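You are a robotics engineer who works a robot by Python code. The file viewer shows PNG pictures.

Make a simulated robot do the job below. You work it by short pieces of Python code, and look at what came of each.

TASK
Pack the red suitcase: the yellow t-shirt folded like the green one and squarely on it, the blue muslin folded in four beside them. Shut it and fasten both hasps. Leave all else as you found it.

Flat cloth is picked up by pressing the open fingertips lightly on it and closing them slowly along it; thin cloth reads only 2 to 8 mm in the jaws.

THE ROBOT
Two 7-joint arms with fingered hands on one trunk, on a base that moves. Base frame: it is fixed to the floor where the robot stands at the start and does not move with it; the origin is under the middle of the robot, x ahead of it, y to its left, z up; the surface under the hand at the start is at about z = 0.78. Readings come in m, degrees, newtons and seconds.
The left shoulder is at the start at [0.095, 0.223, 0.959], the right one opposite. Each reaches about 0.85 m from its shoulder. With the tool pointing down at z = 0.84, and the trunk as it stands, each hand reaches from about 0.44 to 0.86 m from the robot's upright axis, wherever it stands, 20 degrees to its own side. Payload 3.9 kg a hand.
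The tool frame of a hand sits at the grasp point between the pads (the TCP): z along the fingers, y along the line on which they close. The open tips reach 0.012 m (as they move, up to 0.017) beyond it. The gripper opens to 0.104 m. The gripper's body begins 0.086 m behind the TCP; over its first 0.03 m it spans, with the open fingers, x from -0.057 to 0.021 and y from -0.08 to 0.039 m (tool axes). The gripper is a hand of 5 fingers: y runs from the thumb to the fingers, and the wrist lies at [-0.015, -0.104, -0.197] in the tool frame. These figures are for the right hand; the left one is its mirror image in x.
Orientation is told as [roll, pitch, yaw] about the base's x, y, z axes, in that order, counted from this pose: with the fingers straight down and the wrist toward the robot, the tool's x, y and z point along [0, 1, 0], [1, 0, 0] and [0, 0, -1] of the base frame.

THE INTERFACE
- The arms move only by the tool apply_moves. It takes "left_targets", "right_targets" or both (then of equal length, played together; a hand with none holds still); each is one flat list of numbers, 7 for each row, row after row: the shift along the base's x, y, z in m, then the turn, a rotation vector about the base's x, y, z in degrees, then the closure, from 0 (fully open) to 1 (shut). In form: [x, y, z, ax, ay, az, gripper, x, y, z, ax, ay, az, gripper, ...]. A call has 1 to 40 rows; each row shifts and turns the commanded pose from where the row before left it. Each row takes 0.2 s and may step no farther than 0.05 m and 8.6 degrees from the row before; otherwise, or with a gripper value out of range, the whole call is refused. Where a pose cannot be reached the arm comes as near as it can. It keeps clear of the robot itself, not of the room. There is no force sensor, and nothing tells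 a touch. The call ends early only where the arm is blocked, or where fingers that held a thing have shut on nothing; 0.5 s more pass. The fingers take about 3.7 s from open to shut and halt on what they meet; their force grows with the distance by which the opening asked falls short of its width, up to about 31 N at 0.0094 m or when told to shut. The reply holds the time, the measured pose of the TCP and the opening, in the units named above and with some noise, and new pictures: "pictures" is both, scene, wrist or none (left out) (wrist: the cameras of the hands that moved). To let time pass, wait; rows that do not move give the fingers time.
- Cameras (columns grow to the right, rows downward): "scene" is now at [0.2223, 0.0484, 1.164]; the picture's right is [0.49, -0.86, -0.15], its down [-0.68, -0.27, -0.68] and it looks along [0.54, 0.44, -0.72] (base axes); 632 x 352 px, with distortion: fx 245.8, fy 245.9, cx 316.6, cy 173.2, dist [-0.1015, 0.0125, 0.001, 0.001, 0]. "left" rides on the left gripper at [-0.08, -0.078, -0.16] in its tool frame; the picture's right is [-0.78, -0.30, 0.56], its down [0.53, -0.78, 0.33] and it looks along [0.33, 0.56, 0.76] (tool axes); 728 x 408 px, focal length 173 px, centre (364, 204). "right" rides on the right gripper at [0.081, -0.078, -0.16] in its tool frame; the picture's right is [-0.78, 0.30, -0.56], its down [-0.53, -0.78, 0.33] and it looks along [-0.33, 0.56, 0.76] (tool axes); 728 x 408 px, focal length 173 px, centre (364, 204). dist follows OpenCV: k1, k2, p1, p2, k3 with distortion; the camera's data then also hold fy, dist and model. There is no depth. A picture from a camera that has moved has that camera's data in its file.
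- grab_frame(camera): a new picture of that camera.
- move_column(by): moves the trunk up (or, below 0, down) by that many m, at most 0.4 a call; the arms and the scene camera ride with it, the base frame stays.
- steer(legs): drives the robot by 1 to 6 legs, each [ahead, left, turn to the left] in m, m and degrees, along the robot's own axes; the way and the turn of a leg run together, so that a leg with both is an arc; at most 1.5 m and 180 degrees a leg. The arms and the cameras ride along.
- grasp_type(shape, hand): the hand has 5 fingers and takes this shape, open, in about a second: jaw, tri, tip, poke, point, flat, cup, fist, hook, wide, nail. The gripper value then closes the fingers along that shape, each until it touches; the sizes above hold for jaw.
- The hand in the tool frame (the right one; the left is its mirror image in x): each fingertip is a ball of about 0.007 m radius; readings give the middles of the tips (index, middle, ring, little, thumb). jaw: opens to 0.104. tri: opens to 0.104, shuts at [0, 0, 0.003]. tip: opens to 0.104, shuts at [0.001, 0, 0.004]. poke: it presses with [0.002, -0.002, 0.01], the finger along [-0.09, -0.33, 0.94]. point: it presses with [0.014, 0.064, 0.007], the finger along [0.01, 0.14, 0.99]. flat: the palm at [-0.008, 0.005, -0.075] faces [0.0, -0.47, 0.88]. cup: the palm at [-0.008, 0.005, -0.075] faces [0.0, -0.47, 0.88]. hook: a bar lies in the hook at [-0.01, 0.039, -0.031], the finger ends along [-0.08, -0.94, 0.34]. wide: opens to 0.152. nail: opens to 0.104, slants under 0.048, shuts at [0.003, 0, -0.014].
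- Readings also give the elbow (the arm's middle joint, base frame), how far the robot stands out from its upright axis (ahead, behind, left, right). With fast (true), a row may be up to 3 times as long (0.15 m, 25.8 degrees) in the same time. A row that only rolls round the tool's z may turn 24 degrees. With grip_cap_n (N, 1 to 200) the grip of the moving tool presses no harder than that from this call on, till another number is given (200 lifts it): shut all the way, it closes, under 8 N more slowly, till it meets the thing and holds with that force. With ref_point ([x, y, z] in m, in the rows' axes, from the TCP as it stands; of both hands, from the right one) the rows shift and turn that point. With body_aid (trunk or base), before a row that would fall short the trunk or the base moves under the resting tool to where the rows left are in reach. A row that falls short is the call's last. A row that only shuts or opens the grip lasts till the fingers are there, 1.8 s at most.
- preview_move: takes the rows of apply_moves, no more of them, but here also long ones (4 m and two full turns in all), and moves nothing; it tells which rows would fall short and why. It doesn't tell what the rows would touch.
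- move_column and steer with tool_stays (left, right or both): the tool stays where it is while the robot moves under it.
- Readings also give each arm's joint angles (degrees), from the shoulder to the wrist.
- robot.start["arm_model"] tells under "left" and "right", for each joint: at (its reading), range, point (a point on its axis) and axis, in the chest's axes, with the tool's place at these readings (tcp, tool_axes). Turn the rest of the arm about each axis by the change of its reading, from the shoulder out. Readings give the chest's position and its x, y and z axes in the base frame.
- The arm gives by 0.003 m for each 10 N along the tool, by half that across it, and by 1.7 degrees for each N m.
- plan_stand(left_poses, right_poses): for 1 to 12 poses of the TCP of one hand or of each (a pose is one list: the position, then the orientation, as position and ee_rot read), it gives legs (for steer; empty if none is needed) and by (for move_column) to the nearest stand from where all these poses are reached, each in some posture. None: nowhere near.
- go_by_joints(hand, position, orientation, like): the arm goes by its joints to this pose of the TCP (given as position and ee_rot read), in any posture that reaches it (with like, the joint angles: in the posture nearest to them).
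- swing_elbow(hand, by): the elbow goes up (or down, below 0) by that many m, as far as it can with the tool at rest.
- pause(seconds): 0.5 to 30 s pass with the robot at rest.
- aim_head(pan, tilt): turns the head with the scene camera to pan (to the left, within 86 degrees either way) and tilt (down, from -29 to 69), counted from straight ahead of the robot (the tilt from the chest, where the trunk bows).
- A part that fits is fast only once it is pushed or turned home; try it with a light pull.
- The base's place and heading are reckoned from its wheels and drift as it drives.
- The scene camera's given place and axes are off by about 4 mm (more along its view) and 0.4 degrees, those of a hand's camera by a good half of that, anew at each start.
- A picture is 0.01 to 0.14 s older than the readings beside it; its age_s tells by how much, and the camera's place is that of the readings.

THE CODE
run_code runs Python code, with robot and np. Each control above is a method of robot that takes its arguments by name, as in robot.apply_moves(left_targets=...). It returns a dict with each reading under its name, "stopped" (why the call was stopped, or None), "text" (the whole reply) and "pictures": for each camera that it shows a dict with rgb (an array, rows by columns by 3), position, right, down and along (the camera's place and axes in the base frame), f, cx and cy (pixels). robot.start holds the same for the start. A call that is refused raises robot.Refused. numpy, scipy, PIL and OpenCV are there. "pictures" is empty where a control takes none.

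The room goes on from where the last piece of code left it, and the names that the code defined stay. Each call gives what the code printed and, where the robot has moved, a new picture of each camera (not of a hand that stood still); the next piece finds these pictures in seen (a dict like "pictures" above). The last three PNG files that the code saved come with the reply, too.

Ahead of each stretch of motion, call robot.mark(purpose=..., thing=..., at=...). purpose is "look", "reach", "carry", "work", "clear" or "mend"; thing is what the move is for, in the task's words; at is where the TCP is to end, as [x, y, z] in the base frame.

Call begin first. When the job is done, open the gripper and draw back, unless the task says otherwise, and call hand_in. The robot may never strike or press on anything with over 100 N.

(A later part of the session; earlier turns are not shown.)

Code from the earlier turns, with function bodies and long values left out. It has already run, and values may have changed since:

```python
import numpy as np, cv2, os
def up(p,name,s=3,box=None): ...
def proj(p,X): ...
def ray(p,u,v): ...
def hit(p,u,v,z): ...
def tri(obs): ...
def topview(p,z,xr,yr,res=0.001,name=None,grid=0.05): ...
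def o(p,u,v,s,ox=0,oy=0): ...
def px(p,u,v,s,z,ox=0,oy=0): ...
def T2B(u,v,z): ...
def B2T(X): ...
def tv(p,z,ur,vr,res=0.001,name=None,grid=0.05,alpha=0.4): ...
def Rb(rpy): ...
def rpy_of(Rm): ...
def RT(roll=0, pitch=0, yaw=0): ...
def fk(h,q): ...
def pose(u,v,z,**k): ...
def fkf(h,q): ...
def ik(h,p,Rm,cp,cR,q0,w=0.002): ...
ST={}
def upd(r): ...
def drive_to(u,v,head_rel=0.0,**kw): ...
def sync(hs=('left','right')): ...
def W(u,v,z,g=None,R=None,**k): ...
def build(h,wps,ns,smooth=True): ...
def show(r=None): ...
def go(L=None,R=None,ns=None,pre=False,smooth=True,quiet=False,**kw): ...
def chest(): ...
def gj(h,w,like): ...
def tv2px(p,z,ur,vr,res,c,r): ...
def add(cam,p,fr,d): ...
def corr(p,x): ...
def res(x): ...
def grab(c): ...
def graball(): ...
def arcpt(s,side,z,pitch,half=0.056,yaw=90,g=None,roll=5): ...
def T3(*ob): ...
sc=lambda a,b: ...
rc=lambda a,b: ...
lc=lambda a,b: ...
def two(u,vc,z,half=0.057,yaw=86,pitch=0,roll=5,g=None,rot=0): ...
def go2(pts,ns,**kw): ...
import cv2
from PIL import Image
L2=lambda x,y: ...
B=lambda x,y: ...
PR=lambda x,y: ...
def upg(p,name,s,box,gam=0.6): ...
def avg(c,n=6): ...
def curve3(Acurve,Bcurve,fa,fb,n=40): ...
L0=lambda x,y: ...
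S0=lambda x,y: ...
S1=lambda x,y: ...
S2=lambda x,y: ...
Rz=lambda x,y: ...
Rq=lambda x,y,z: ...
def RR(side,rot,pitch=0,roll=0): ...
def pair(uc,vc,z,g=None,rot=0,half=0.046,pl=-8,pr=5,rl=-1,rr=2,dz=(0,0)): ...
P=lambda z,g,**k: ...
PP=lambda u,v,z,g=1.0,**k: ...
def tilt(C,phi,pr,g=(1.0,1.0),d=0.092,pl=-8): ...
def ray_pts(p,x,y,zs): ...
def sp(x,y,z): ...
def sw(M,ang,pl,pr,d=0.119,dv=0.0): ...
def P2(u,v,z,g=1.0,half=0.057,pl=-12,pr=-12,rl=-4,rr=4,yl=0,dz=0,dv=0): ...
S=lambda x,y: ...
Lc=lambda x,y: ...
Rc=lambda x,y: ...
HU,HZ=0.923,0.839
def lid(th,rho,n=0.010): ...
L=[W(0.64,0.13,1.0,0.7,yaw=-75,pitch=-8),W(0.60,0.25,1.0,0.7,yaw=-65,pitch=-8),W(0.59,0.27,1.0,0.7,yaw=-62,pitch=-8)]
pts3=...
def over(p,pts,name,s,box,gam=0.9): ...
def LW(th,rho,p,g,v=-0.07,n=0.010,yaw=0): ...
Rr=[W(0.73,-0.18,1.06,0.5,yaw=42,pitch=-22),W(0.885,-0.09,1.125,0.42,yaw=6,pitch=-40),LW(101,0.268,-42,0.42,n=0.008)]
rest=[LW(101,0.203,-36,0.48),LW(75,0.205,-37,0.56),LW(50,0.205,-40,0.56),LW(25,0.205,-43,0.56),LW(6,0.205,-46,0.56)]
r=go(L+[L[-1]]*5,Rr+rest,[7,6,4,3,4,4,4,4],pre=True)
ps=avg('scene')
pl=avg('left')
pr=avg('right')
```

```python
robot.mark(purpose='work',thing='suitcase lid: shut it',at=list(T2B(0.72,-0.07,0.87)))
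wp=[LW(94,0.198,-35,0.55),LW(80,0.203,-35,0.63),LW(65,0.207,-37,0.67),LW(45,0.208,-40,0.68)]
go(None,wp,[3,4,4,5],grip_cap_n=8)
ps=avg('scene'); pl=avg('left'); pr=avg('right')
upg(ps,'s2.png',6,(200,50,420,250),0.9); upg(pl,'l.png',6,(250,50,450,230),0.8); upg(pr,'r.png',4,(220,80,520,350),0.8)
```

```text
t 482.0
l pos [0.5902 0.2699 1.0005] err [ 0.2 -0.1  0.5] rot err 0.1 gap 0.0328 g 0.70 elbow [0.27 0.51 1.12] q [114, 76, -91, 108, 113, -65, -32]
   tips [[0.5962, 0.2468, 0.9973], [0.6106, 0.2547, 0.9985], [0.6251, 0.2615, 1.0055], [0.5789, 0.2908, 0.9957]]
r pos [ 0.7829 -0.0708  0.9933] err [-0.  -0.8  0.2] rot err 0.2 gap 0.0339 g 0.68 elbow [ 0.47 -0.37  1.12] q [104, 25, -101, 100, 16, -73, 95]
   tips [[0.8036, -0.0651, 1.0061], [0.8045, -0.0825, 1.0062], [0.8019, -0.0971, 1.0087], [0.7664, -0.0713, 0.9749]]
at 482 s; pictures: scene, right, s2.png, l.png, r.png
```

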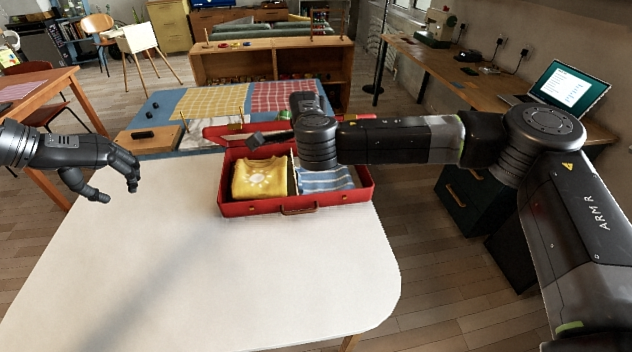

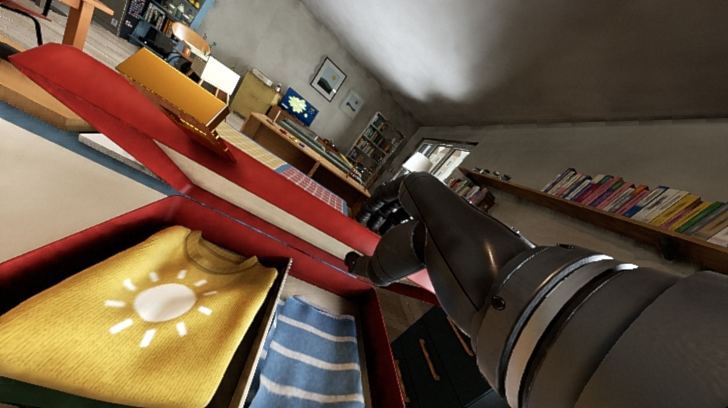

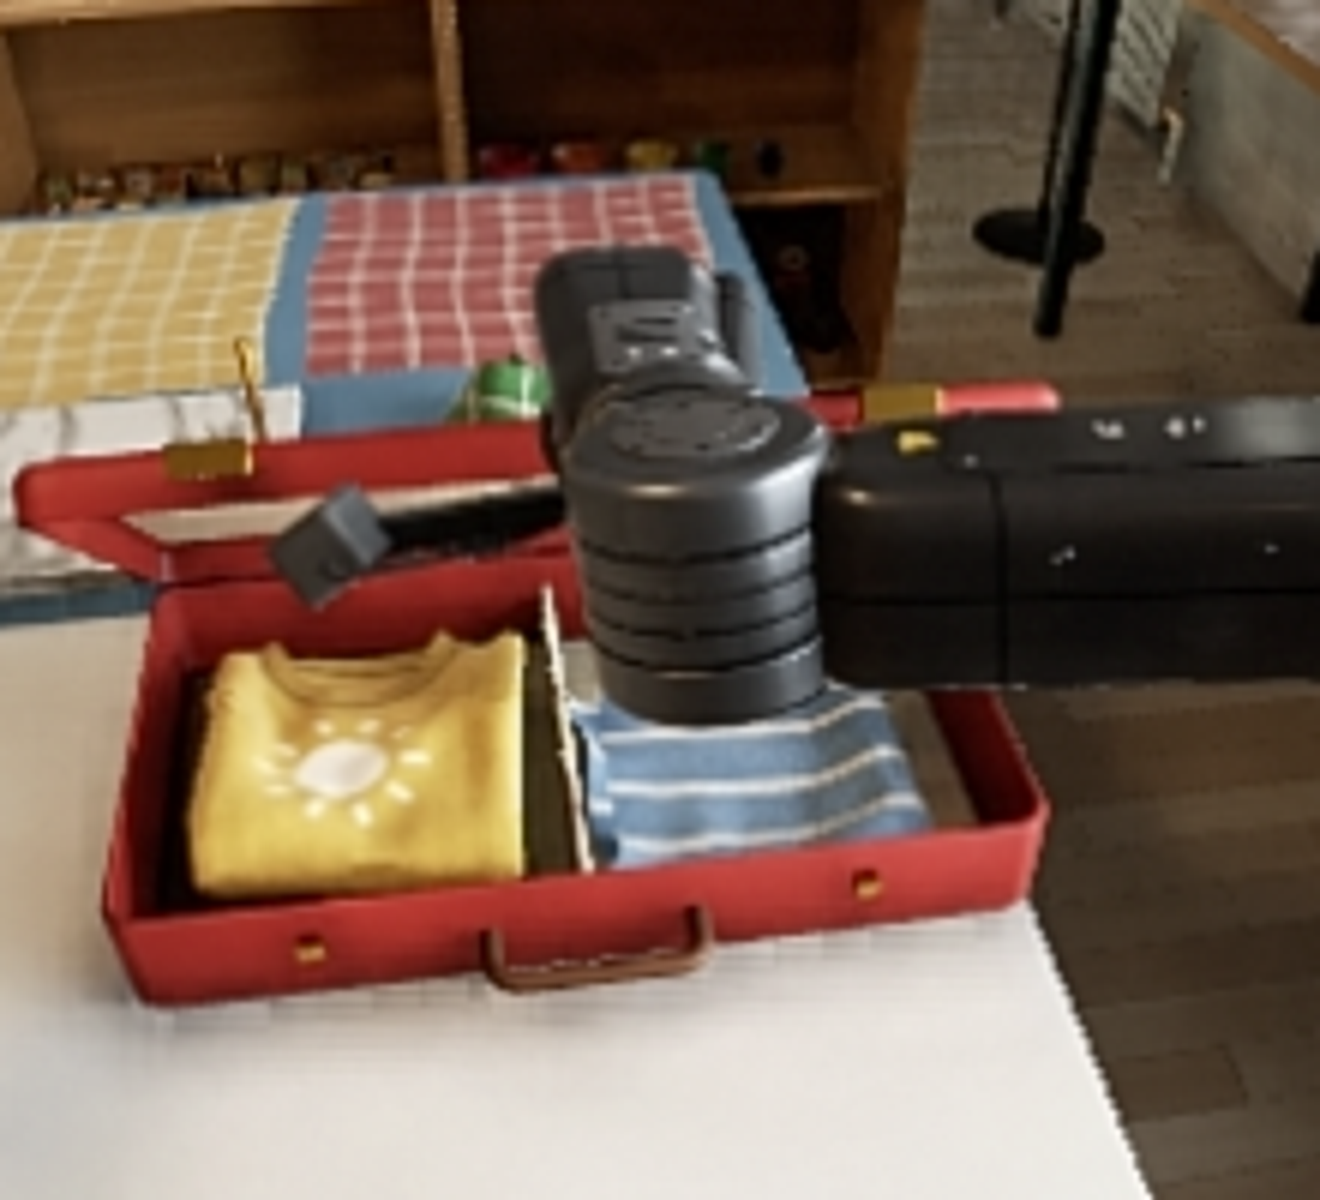

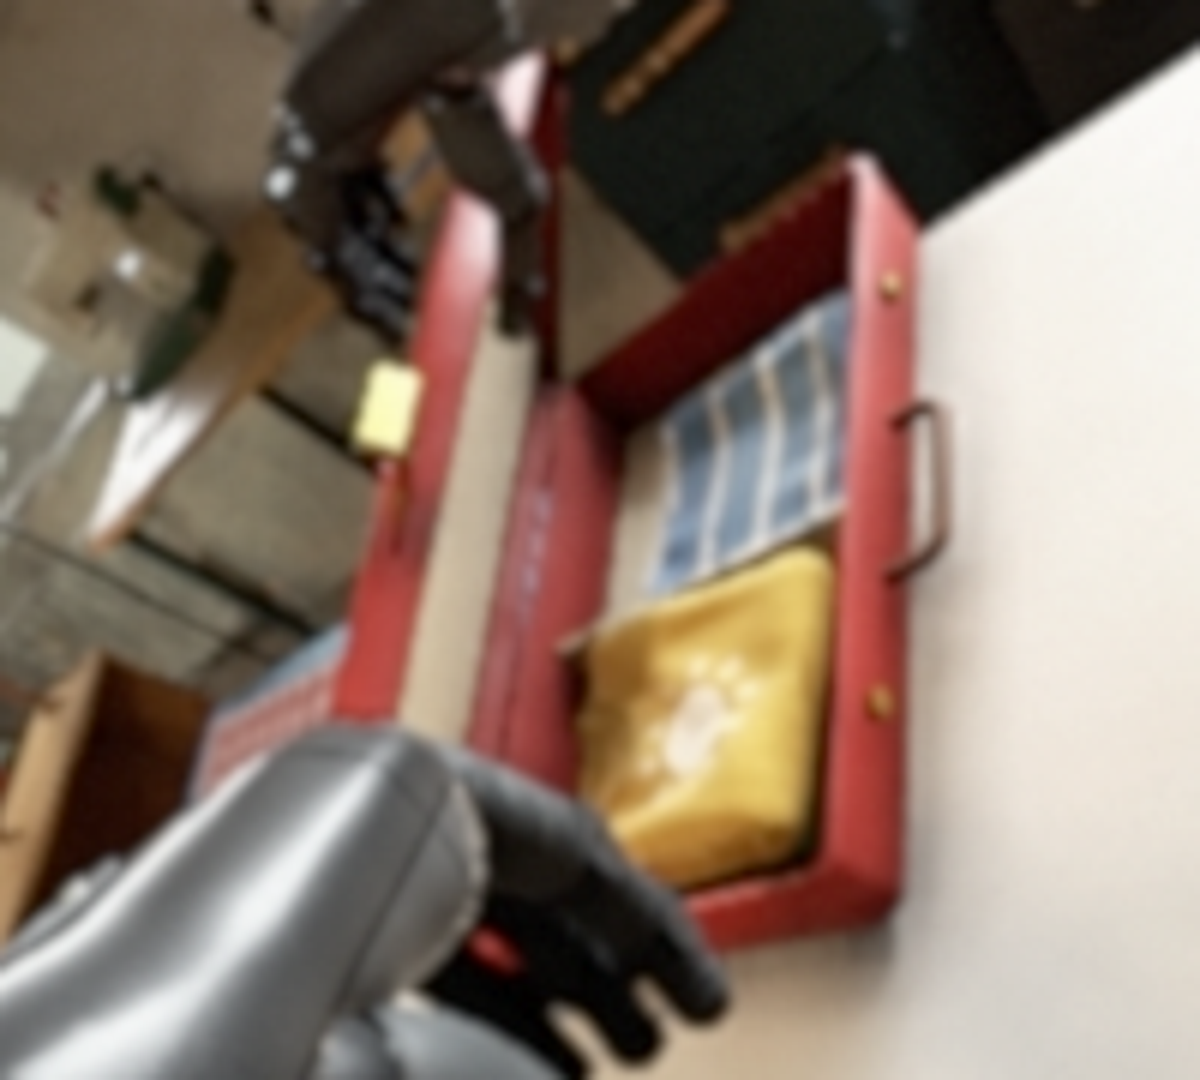

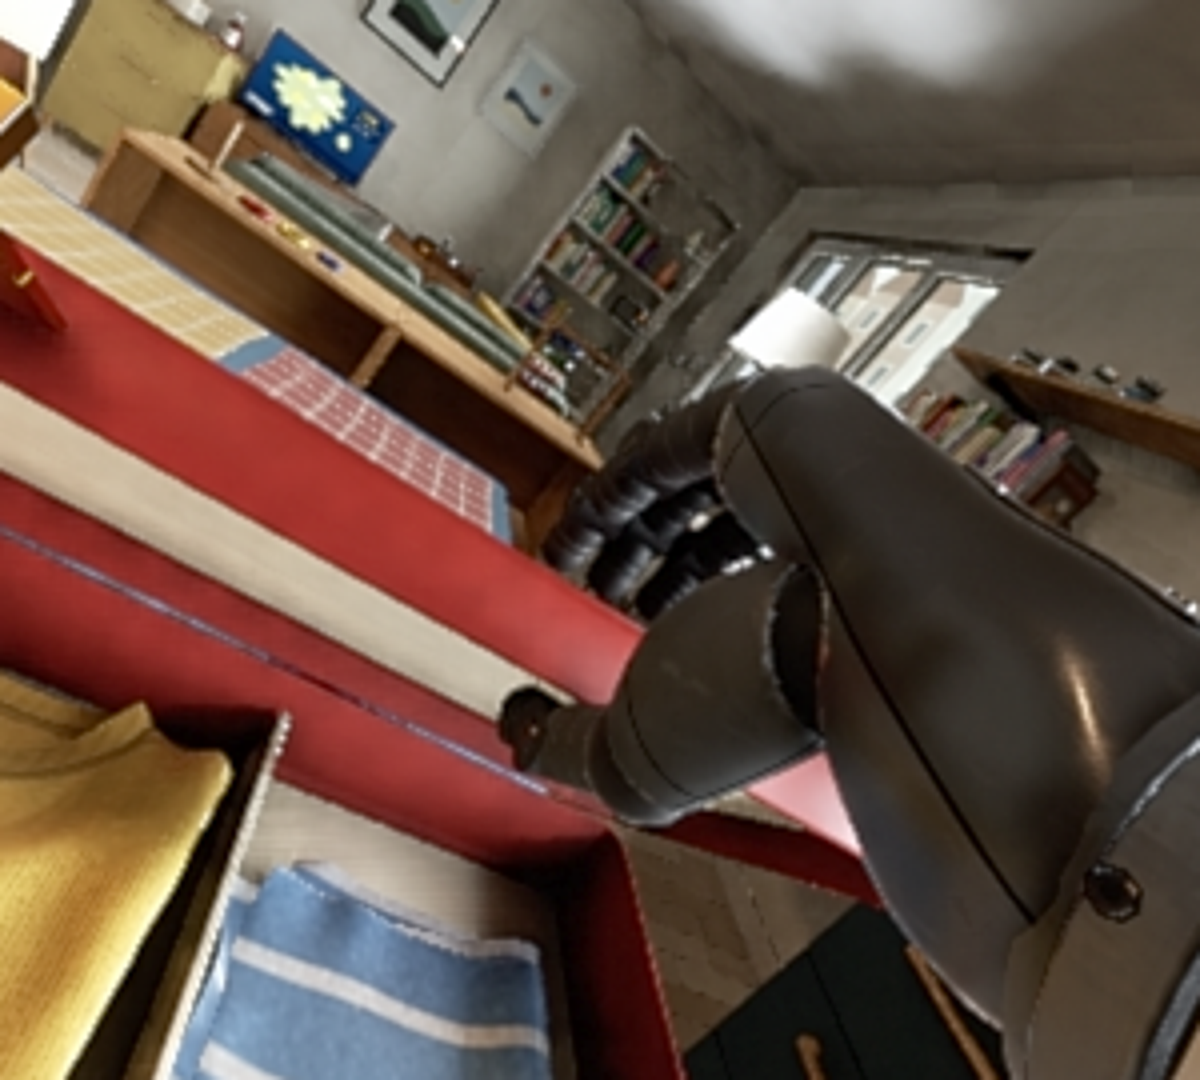

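```python
upg(pr,'r.png',5,(0,20,280,220),0.8)
S=lambda x,y:o(ps,x,y,6,200,50)
for n,a,b in [('rim corner',(17,520),(8,58)),('top corner',(22,470),(33,42))]:
    X,e=T3(S(*a),(pr,*b)); print(n,X,e,'rho',np.hypot(X[0]-HU,X[2]-HZ),'th',np.degrees(np.arctan2(X[2]-HZ,HU-X[0])))
# rim line from right cam intersected with the circle
for px in [(240,182),(300,218),(345,248)]:
    c=B2T(pr['position']); d=B2T(hit(pr,*px,0.9))-c; d/=np.linalg.norm(d)
    ts=np.arange(0.02,0.3,0.0005); Pp=c+ts[:,None]*d; rr=np.hypot(Pp[:,0]-HU,Pp[:,2]-HZ); i=np.argmax(rr<0.238); X=Pp[i]; print(X.round(4),np.degrees(np.arctan2(X[2]-HZ,HU-X[0])))
for px in [(240,149),(300,186),(345,213)]:
    c=B2T(pr['position']); d=B2T(hit(pr,*px,0.9))-c; d/=np.linalg.norm(d)
    ts=np.arange(0.02,0.3,0.0005); Pp=c+ts[:,None]*d; rr=np.hypot(Pp[:,0]-HU,Pp[:,2]-HZ); i=np.argmax(rr<0.238); X=Pp[i]; print('top',X.round(4),np.degrees(np.arctan2(X[2]-HZ,HU-X[0])))
```

```text
rim corner [0.748 0.148 0.995] [0.2, 1.1] rho 0.2344376249666423 th 41.71472352526157
top corner [0.751 0.142 1.01 ] [1.3, 7.8] rho 0.24253865671269811 th 44.8329573843191
[0.747  0.0412 0.9991] 42.288892182552935
[ 0.7462 -0.0045  0.9981] 41.97925931967779
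[ 0.7441 -0.0484  0.9955] 41.17311951761007
top [0.7614 0.0551 1.0136] 47.211962517224535
top [0.7619 0.0086 1.014 ] 47.36443028423423
top [ 0.763  -0.0351  1.0148] 47.687747065184695
at 482 s; pictures: r.png
```

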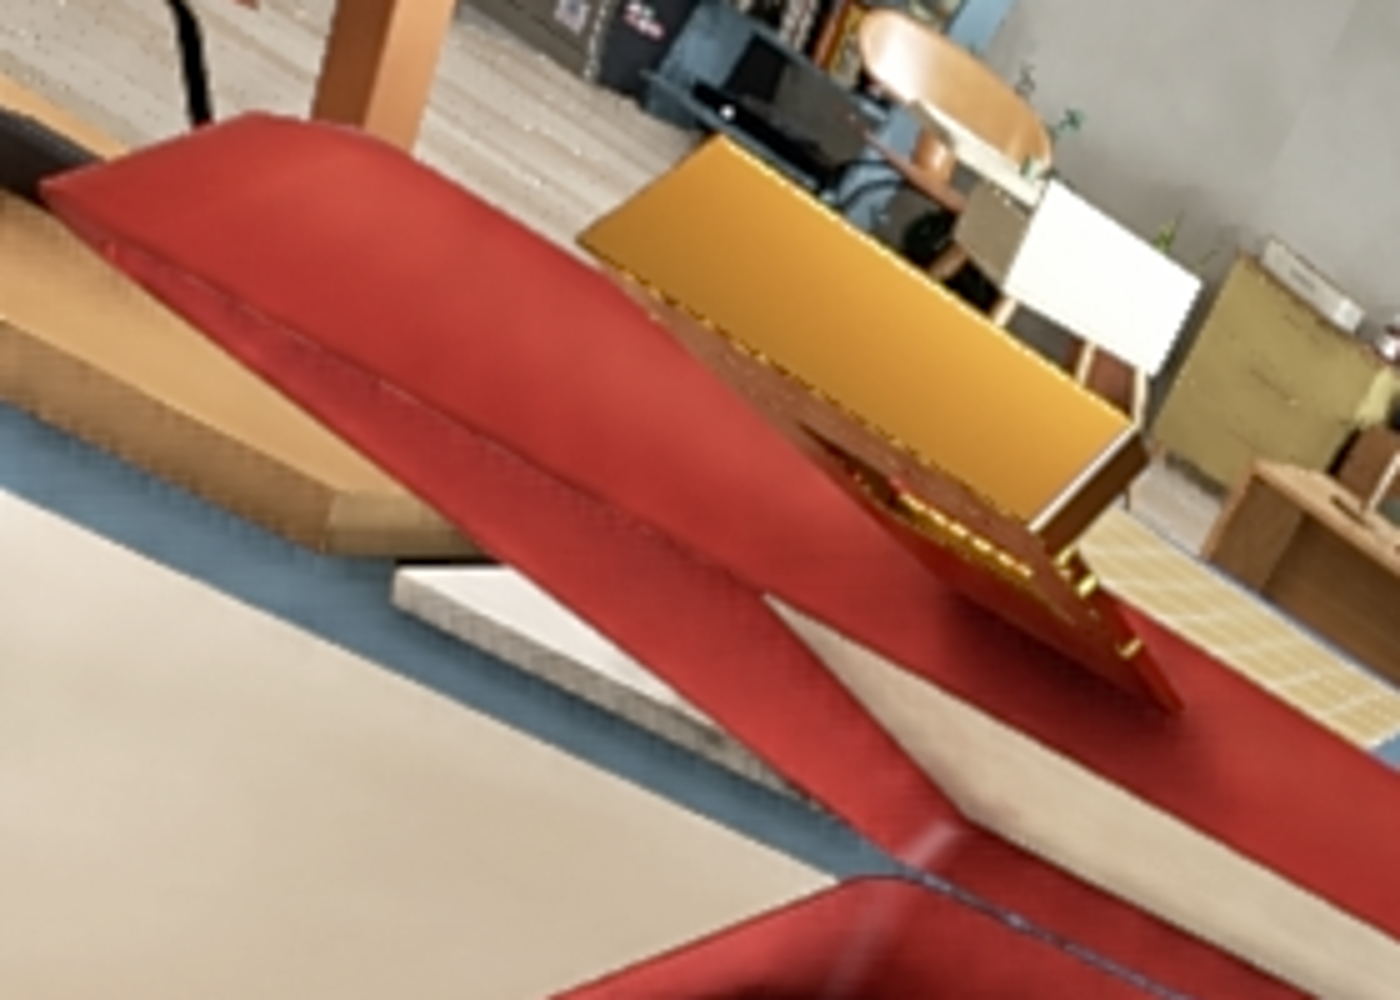

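```python
def TW(u,z,p,g,v=-0.07,yaw=0,side=-1):
    # thumb tip centre at (u,v,z)
    Rm=RT(yaw=yaw,pitch=p); off=Rm@np.array([0,-(0.008+0.052*(1-g)),0.003])
    return (T2B(u,v,z)-off,Rm,g)
def TL(rho,th,p,g): u,z=lid(th,rho,0); return TW(u,z,p,g)
wp=[TL(0.211,32,-40,0.64),TL(0.219,19,-40,0.58),TL(0.226,9,-40,0.55),TW(0.692,0.8515,-40,0.52),TW(0.683,0.8495,-40,0.52),TW(0.674,0.8485,-40,0.52),TW(0.645,0.862,-40,0.52)]
r=go(None,wp,[3,3,3,3,3,3,3],pre=True)
if 'every row' in r['text']:
    go(None,wp,[3,3,3,3,3,3,3],grip_cap_n=8)
    ps=avg('scene'); pl=avg('left'); pr=avg('right')
    upg(ps,'s2.png',6,(190,100,410,260),0.9); upg(pl,'l.png',6,(290,50,470,230),0.8); upg(pr,'r.png',2,(0,0,728,408),0.8)
```

```text
right rows 21 max step 0.017 m 0.0 deg
every row is in reach
right fingertips at the last pose, as now bent (base frame): [[0.677, 0.146, 0.898], [0.682, 0.13, 0.899], [0.684, 0.113, 0.901], [0.683, 0.097, 0.912], [0.642, 0.128, 0.867]]
t 486.6
l pos [0.5902 0.2701 1.0004] err [0.2 0.1 0.4] rot err 0.1 gap 0.0328 g 0.70 elbow [0.27 0.51 1.12] q [114, 76, -91, 108, 113, -65, -32]
   tips [[0.5963, 0.247, 0.9972], [0.6106, 0.2549, 0.9984], [0.6252, 0.2617, 1.0054], [0.5789, 0.291, 0.9956]]
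r pos [ 0.6679 -0.0711  0.8864] err [-0.4 -1.1  0.9] rot err 0.2 gap 0.0495 g 0.52 elbow [ 0.47 -0.38  1.06] q [93, 27, -109, 120, 0, -92, 107]
   tips [[0.6948, -0.0648, 0.9036], [0.6953, -0.0822, 0.9035], [0.6931, -0.0994, 0.9069], [0.6449, -0.0708, 0.8634]]
at 487 s; pictures: scene, right, s2.png, l.png, r.png
```

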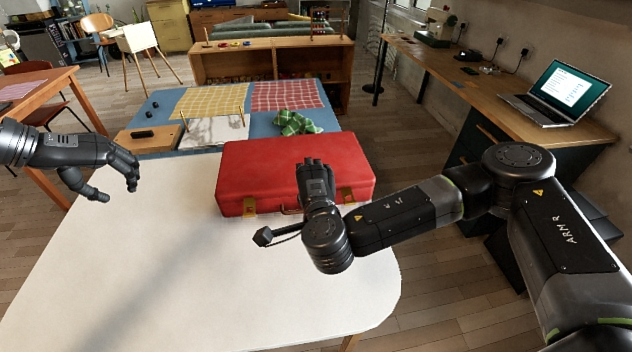

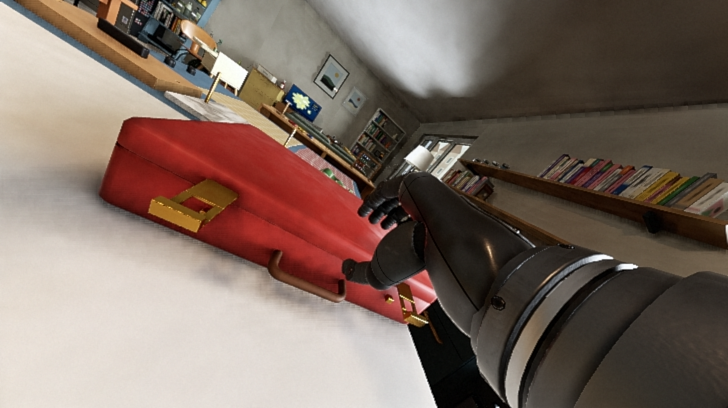

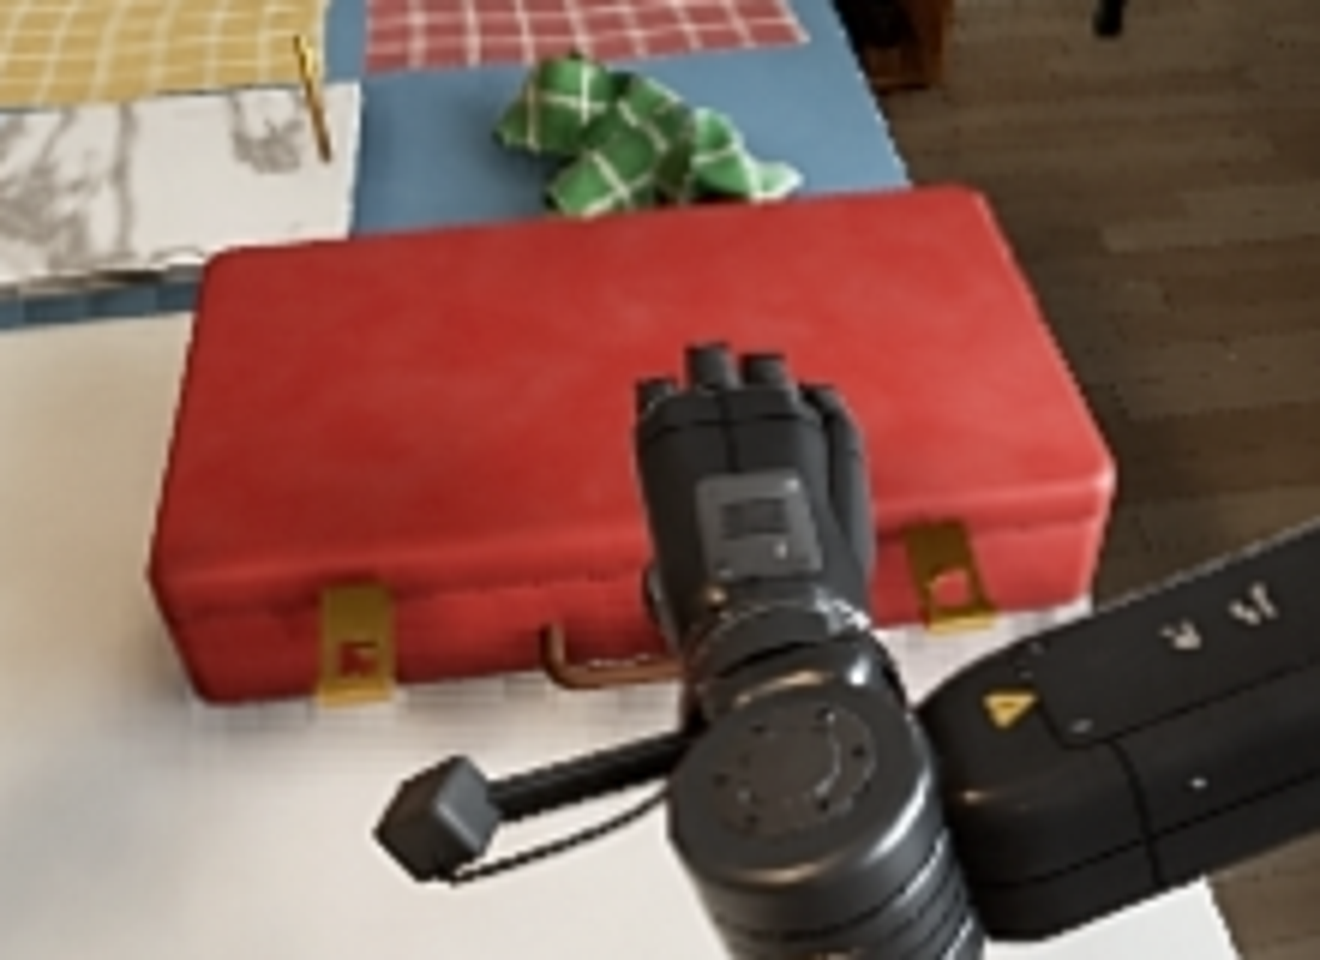

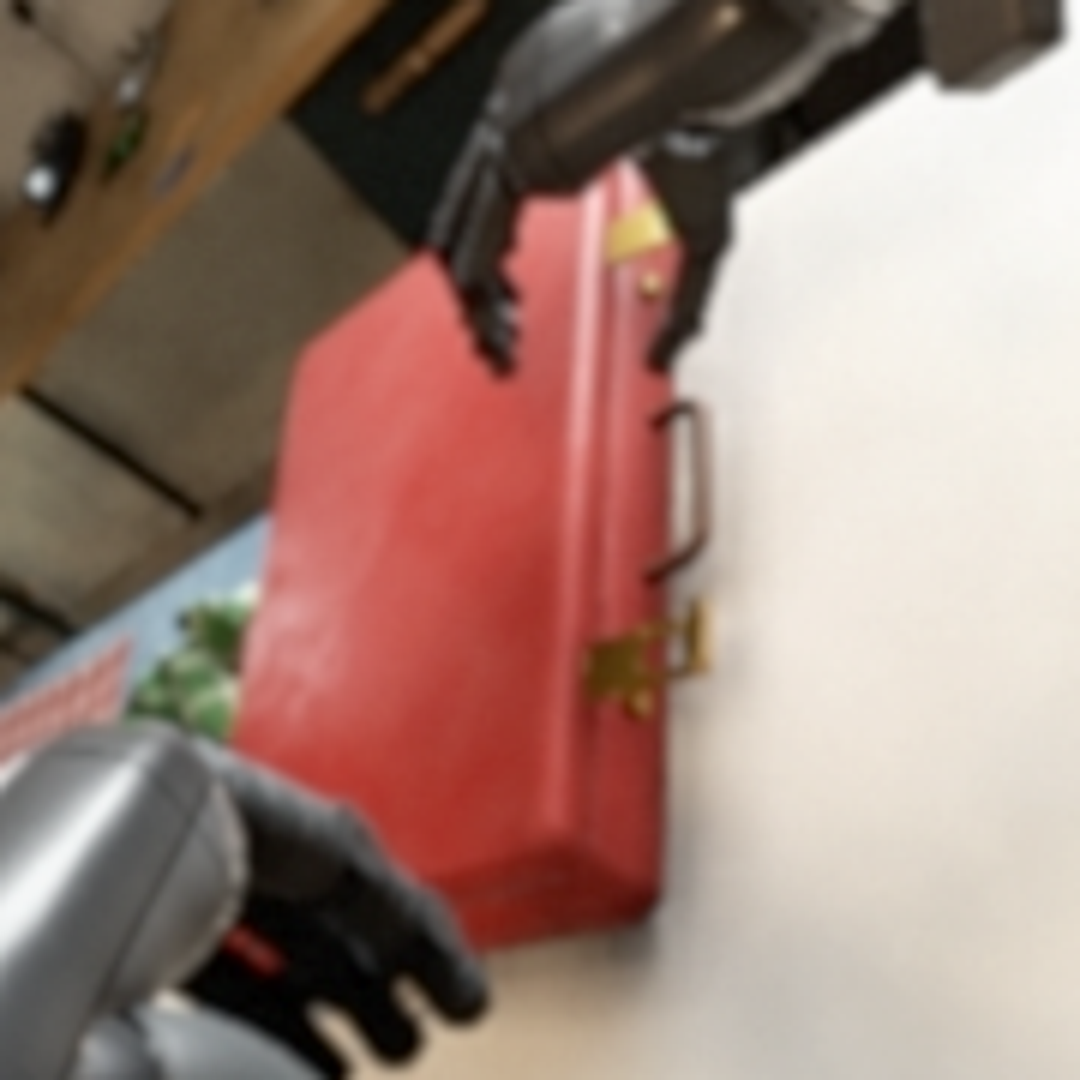

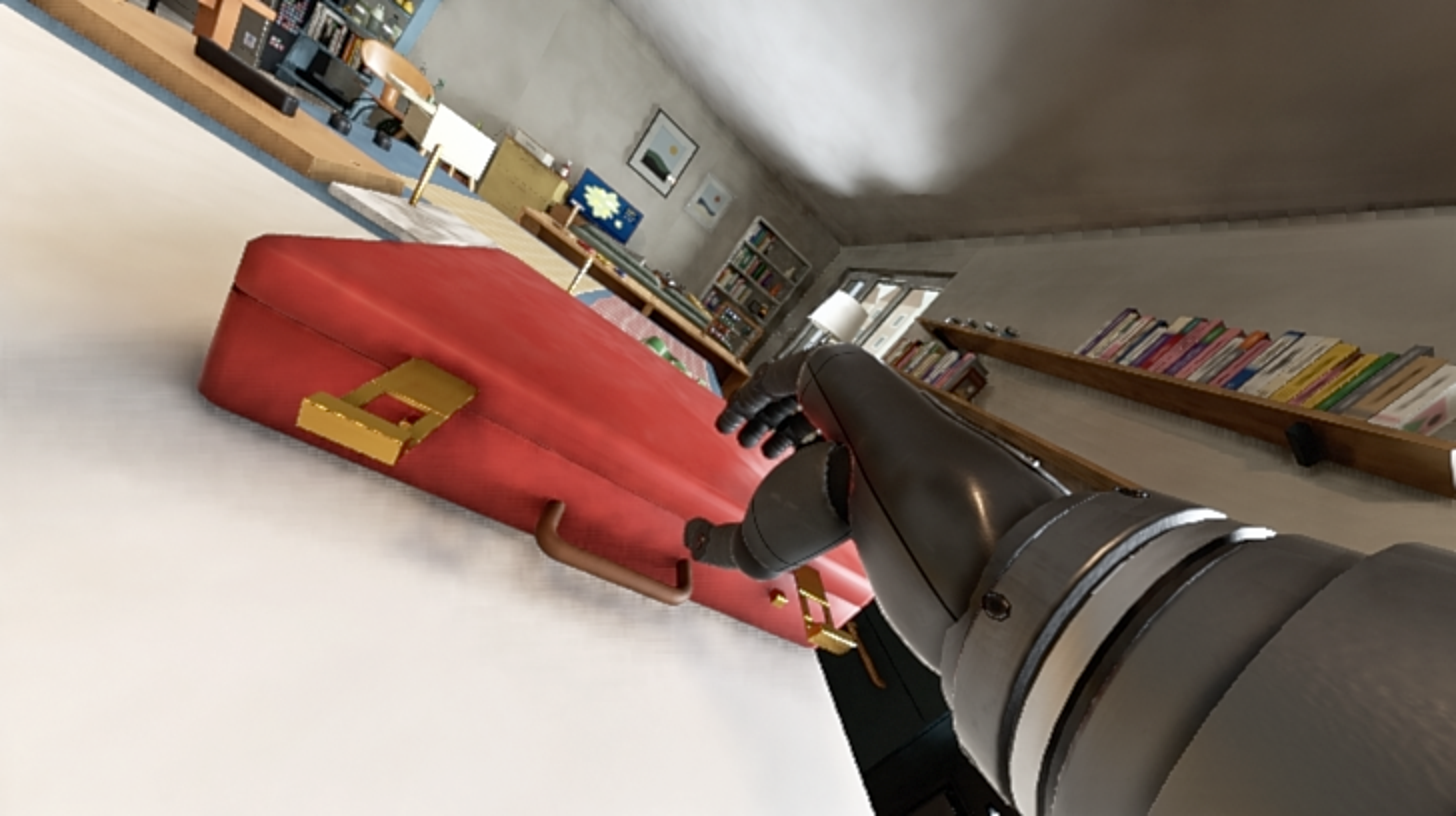

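```python
upg(pr,'r1.png',12,(135,165,255,245),0.7)
upg(pr,'r2.png',16,(370,270,440,340),0.7)
upg(pl,'l.png',16,(375,140,425,185),0.7)
A2=(ps,pl,pr)
```

```text
at 487 s; pictures: r1.png, r2.png, l.png
```

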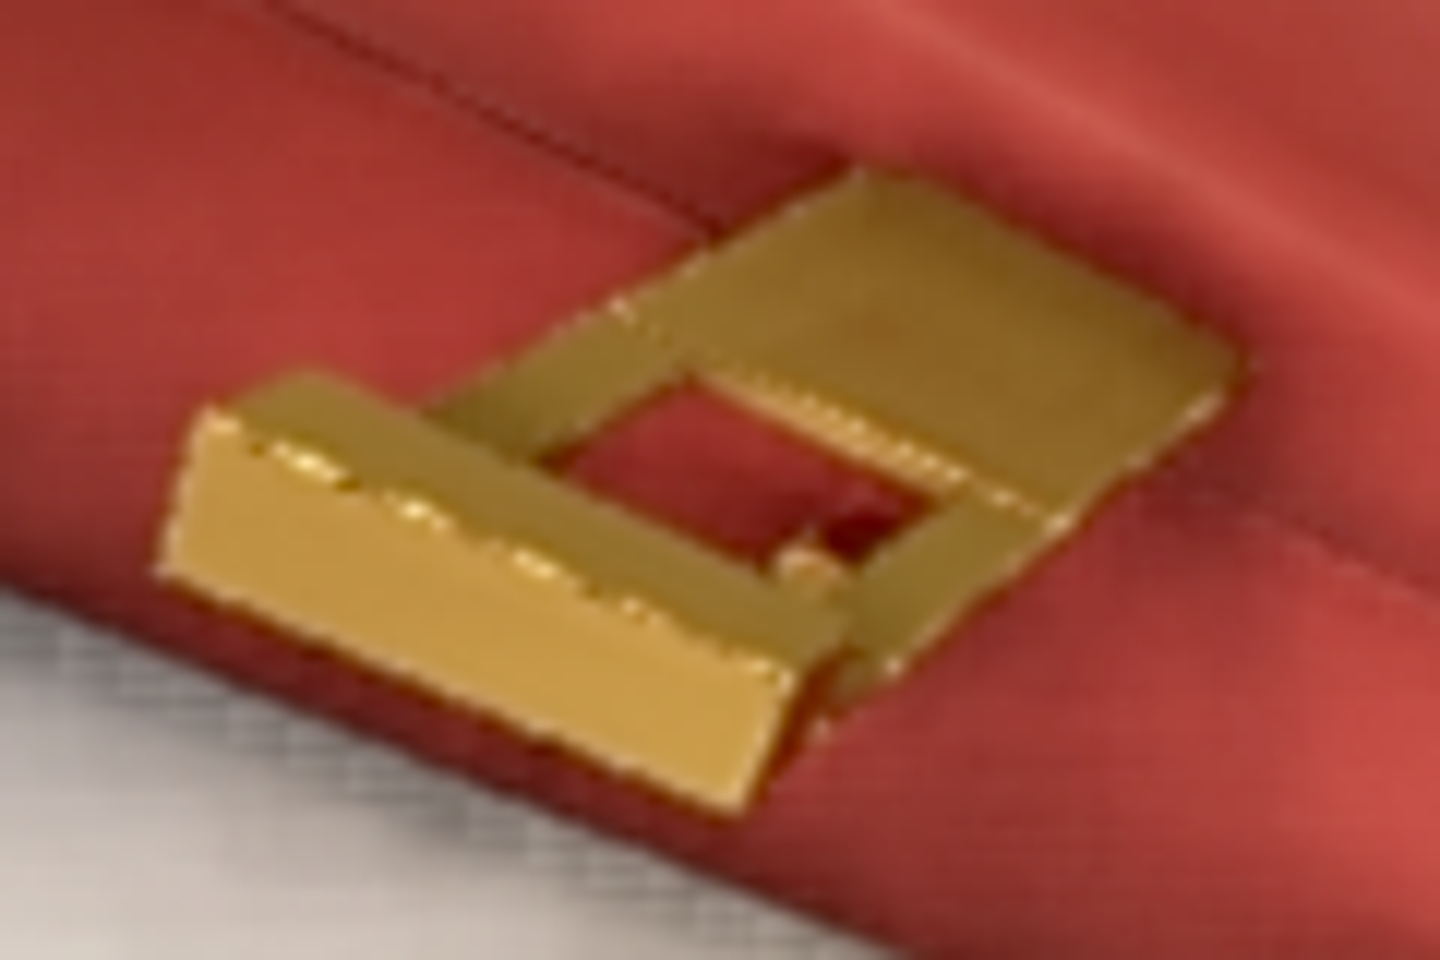

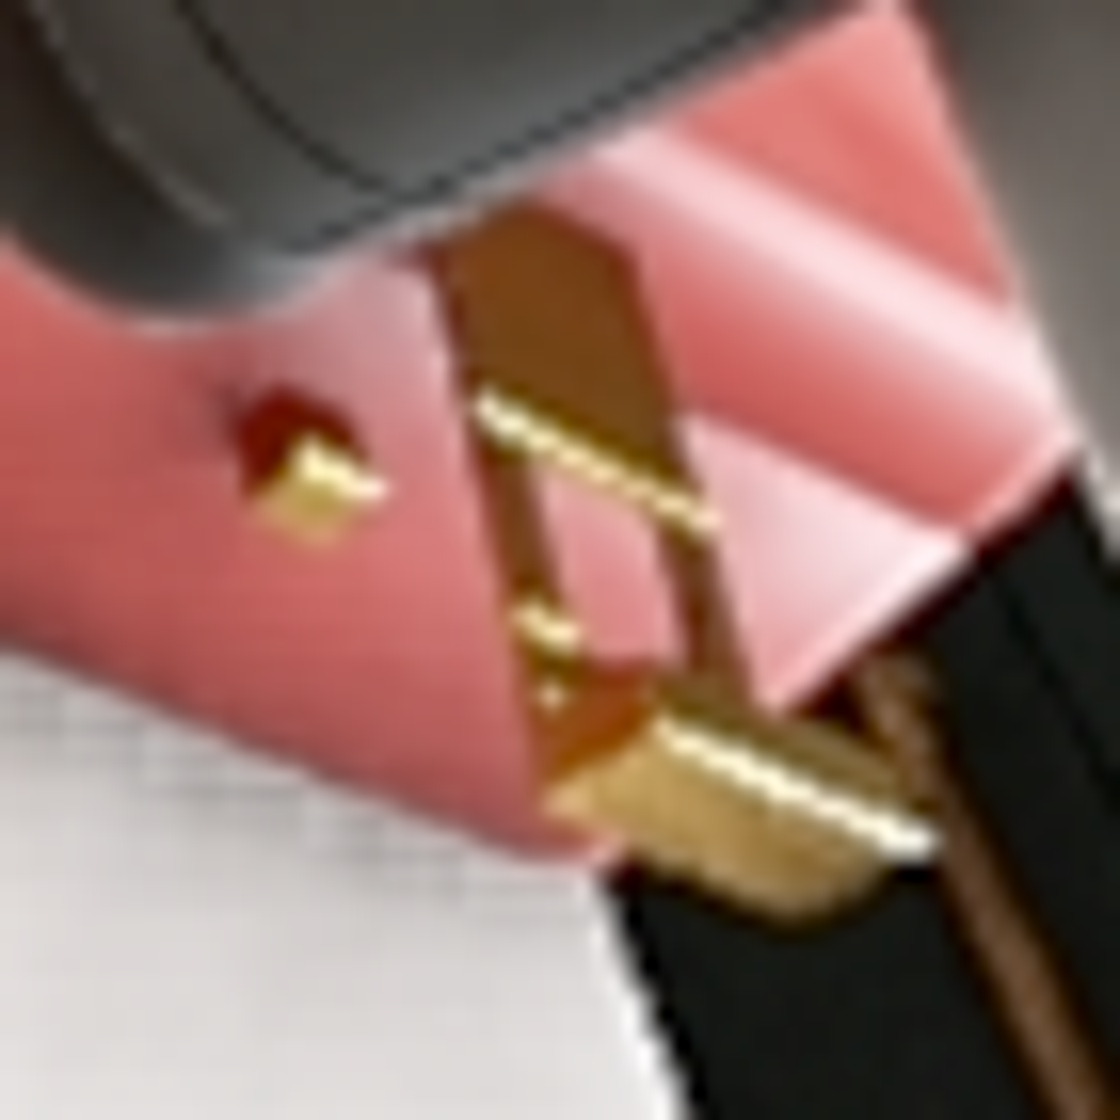

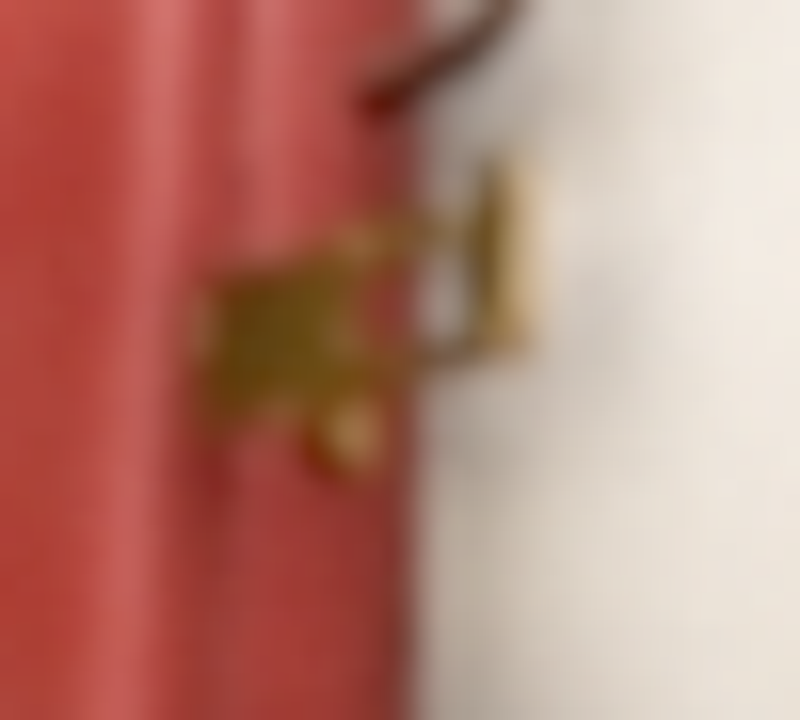

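```python
upg(ps,'s1.png',20,(230,188,270,228),0.7)
upg(ps,'s2.png',20,(330,177,370,217),0.7)
```

```text
at 487 s; pictures: s1.png, s2.png
```

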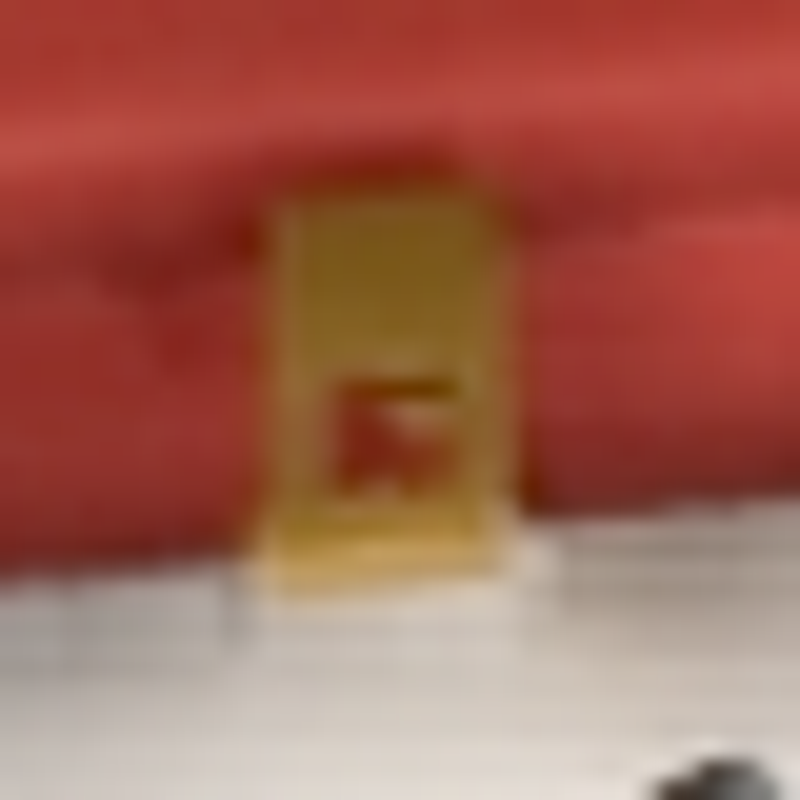

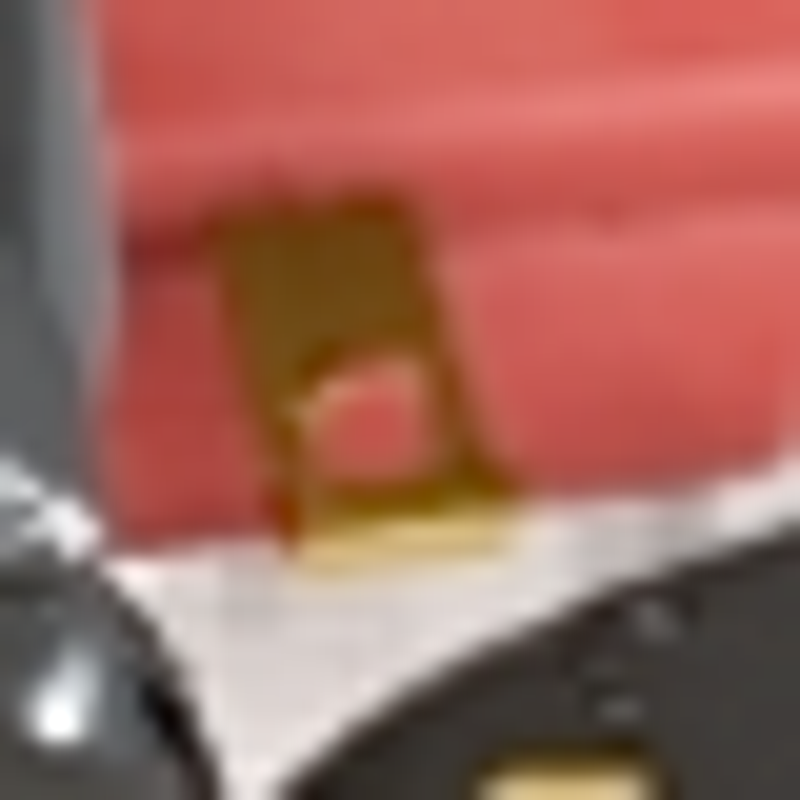

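```python
S1=lambda x,y:o(ps,x,y,20,230,188); S2=lambda x,y:o(ps,x,y,20,330,177)
R1=lambda x,y:o(pr,x,y,12,135,165); R2=lambda x,y:o(pr,x,y,16,370,270); Lc=lambda x,y:o(pl,x,y,16,375,140)
def t3(n,*a):
    X,e=T3(*a); print(n,X,e)
t3('L pivot left',S1(270,200),R1(870,160),Lc(200,425))
t3('L pivot right',S1(510,180),R1(1250,355),Lc(205,285))
t3('L lip top-end left',S1(265,560),R1(205,410))
t3('L lip top-end right',S1(512,535),R1(795,680),Lc(510,150))
t3('L lip bottom left',S1(275,598),R1(158,570),Lc(525,352))
t3('L lip bottom right',S1(510,572),R1(742,812))
t3('L lip top-in right',R1(850,615),Lc(485,160))
t3('L slot top left',S1(335,385),R1(690,372))
t3('L slot top right',S1(455,375),R1(970,490))
t3('L staple',R1(810,570),Lc(360,440),S1(420,410))
t3('R pivot right',S2(410,190),R2(635,255))
t3('R lip top-end left',S2(295,540),R2(655,725))
t3('R lip top-end right',S2(520,520),R2(935,845))
t3('R lip bottom left',S2(295,578),R2(545,805))
t3('R staple',R2(315,490),o(pl,652,285,6,290,50))
t3('lid top FL',o(ps,165,565,6,190,100),o(pr,262,237,2,0,0))
```

```text
L pivot left [0.679 0.077 0.854] [0.2, 0.4, 0.1]
L pivot right [0.682 0.05  0.852] [0.6, 1.4, 0.2]
L lip top-end left [0.62  0.072 0.86 ] [0.4, 2.2]
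L lip top-end right [0.629 0.048 0.852] [1.0, 2.0, 0.5]
L lip bottom left [0.63  0.076 0.842] [0.7, 1.3, 1.0]
L lip bottom right [0.627 0.048 0.844] [0.4, 1.7]
L lip top-in right [0.633 0.049 0.854] [1.3, 0.3]
L slot top left [0.65  0.068 0.853] [0.0, 0.0]
L slot top right [0.649 0.053 0.854] [0.5, 1.8]
L staple [0.672 0.065 0.823] [2.1, 0.2, 0.7]
R pivot right [ 0.682 -0.189  0.855] [0.1, 0.2]
R lip top-end left [ 0.628 -0.162  0.856] [0.2, 0.6]
R lip top-end right [ 0.627 -0.188  0.857] [0.4, 0.9]
R lip bottom left [ 0.631 -0.164  0.844] [0.0, 0.1]
R staple [ 0.682 -0.184  0.818] [0.3, 0.2]
lid top FL [0.685 0.139 0.866] [0.8, 4.0]
at 487 s; pictures: none, as the robot has not moved
```

```python
PU,PZ=0.683,0.852
def HP(al,rad,v,nn=0.0185,p=-46,g=0.1,yaw=0,du=0):
    a=np.radians(al); return TW(PU-rad*np.cos(a)-nn*np.sin(a)+du,PZ-rad*np.sin(a)+nn*np.cos(a),p,g,v=v,yaw=yaw)
vR=-0.176
Rr=[TW(0.633,0.888,-43,0.35,v=-0.115),TW(0.633,0.882,-46,0.12,v=vR+0.003),TW(0.634,0.874,-46,0.1,v=vR),TW(0.634,0.874,-46,0.1,v=vR)]
L=[W(0.66,0.19,1.0,0.85,yaw=-62,pitch=-6),W(0.775,0.02,0.97,1.0,yaw=-62,pitch=-4),W(0.80,-0.085,0.905,1.0,yaw=-62,pitch=-3),W(0.80,-0.09,0.878,1.0,yaw=-62,pitch=-3)]
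arc=[HP(10,0.048,vR),HP(30,0.049,vR),HP(50,0.050,vR),HP(70,0.051,vR),HP(90,0.0515,vR),HP(90,0.0515,vR,du=0.008)]
r=go(L+[L[-1]]*6,Rr+arc,[4,6,5,3]+[2]*6,pre=True)
```

```text
left rows 30 max step 0.038 m 0.5 deg
right rows 30 max step 0.017 m 0.8 deg
every row is in reach
left fingertips at the last pose, as now bent (base frame): [[0.802, 0.134, 0.874], [0.814, 0.146, 0.875], [0.826, 0.157, 0.88], [0.837, 0.168, 0.893], [0.773, 0.171, 0.874]]
right fingertips at the last pose, as now bent (base frame): [[0.751, 0.058, 0.862], [0.756, 0.042, 0.862], [0.758, 0.025, 0.865], [0.755, 0.009, 0.875], [0.709, 0.038, 0.816]]
at 487 s; pictures: scene
```

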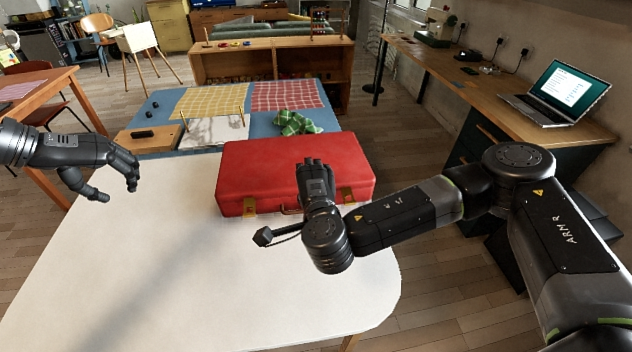

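```python
robot.mark(purpose='reach',thing='right hasp (left hand to steady the lid)',at=list(Rr[-1][0]))
go(L,Rr,[4,6,5,3],grip_cap_n=30)
ps=avg('scene'); pl=avg('left'); pr=avg('right')
upg(ps,'s2.png',6,(210,80,430,260),0.9); upg(pl,'l.png',3,(250,0,650,320),0.8); upg(pr,'r.png',7,(260,190,440,340),0.8)
```

```text
t 491.3
l pos [ 0.7996 -0.0901  0.8783] err [-0.4 -0.1  0.3] rot err 0.5 gap 0.0 g 1.00 elbow [0.5  0.18 1.09] q [97, 1, -94, 39, 108, -51, -30]
   tips [[0.7961, -0.098, 0.8737], [0.8115, -0.0881, 0.875], [0.8253, -0.0809, 0.8801], [0.7988, -0.0861, 0.8766]]
r pos [ 0.6696 -0.1766  0.9157] err [-0.3 -0.6  0.2] rot err 0.3 gap 0.093 g 0.10 elbow [ 0.41 -0.47  1.08] q [96, 47, -113, 129, -11, -83, 107]
   tips [[0.7094, -0.1704, 0.951], [0.7091, -0.1876, 0.9513], [0.7076, -0.2044, 0.9537], [0.6345, -0.1764, 0.8744]]
at 491 s; pictures: scene, right, left, s2.png, l.png, r.png
```

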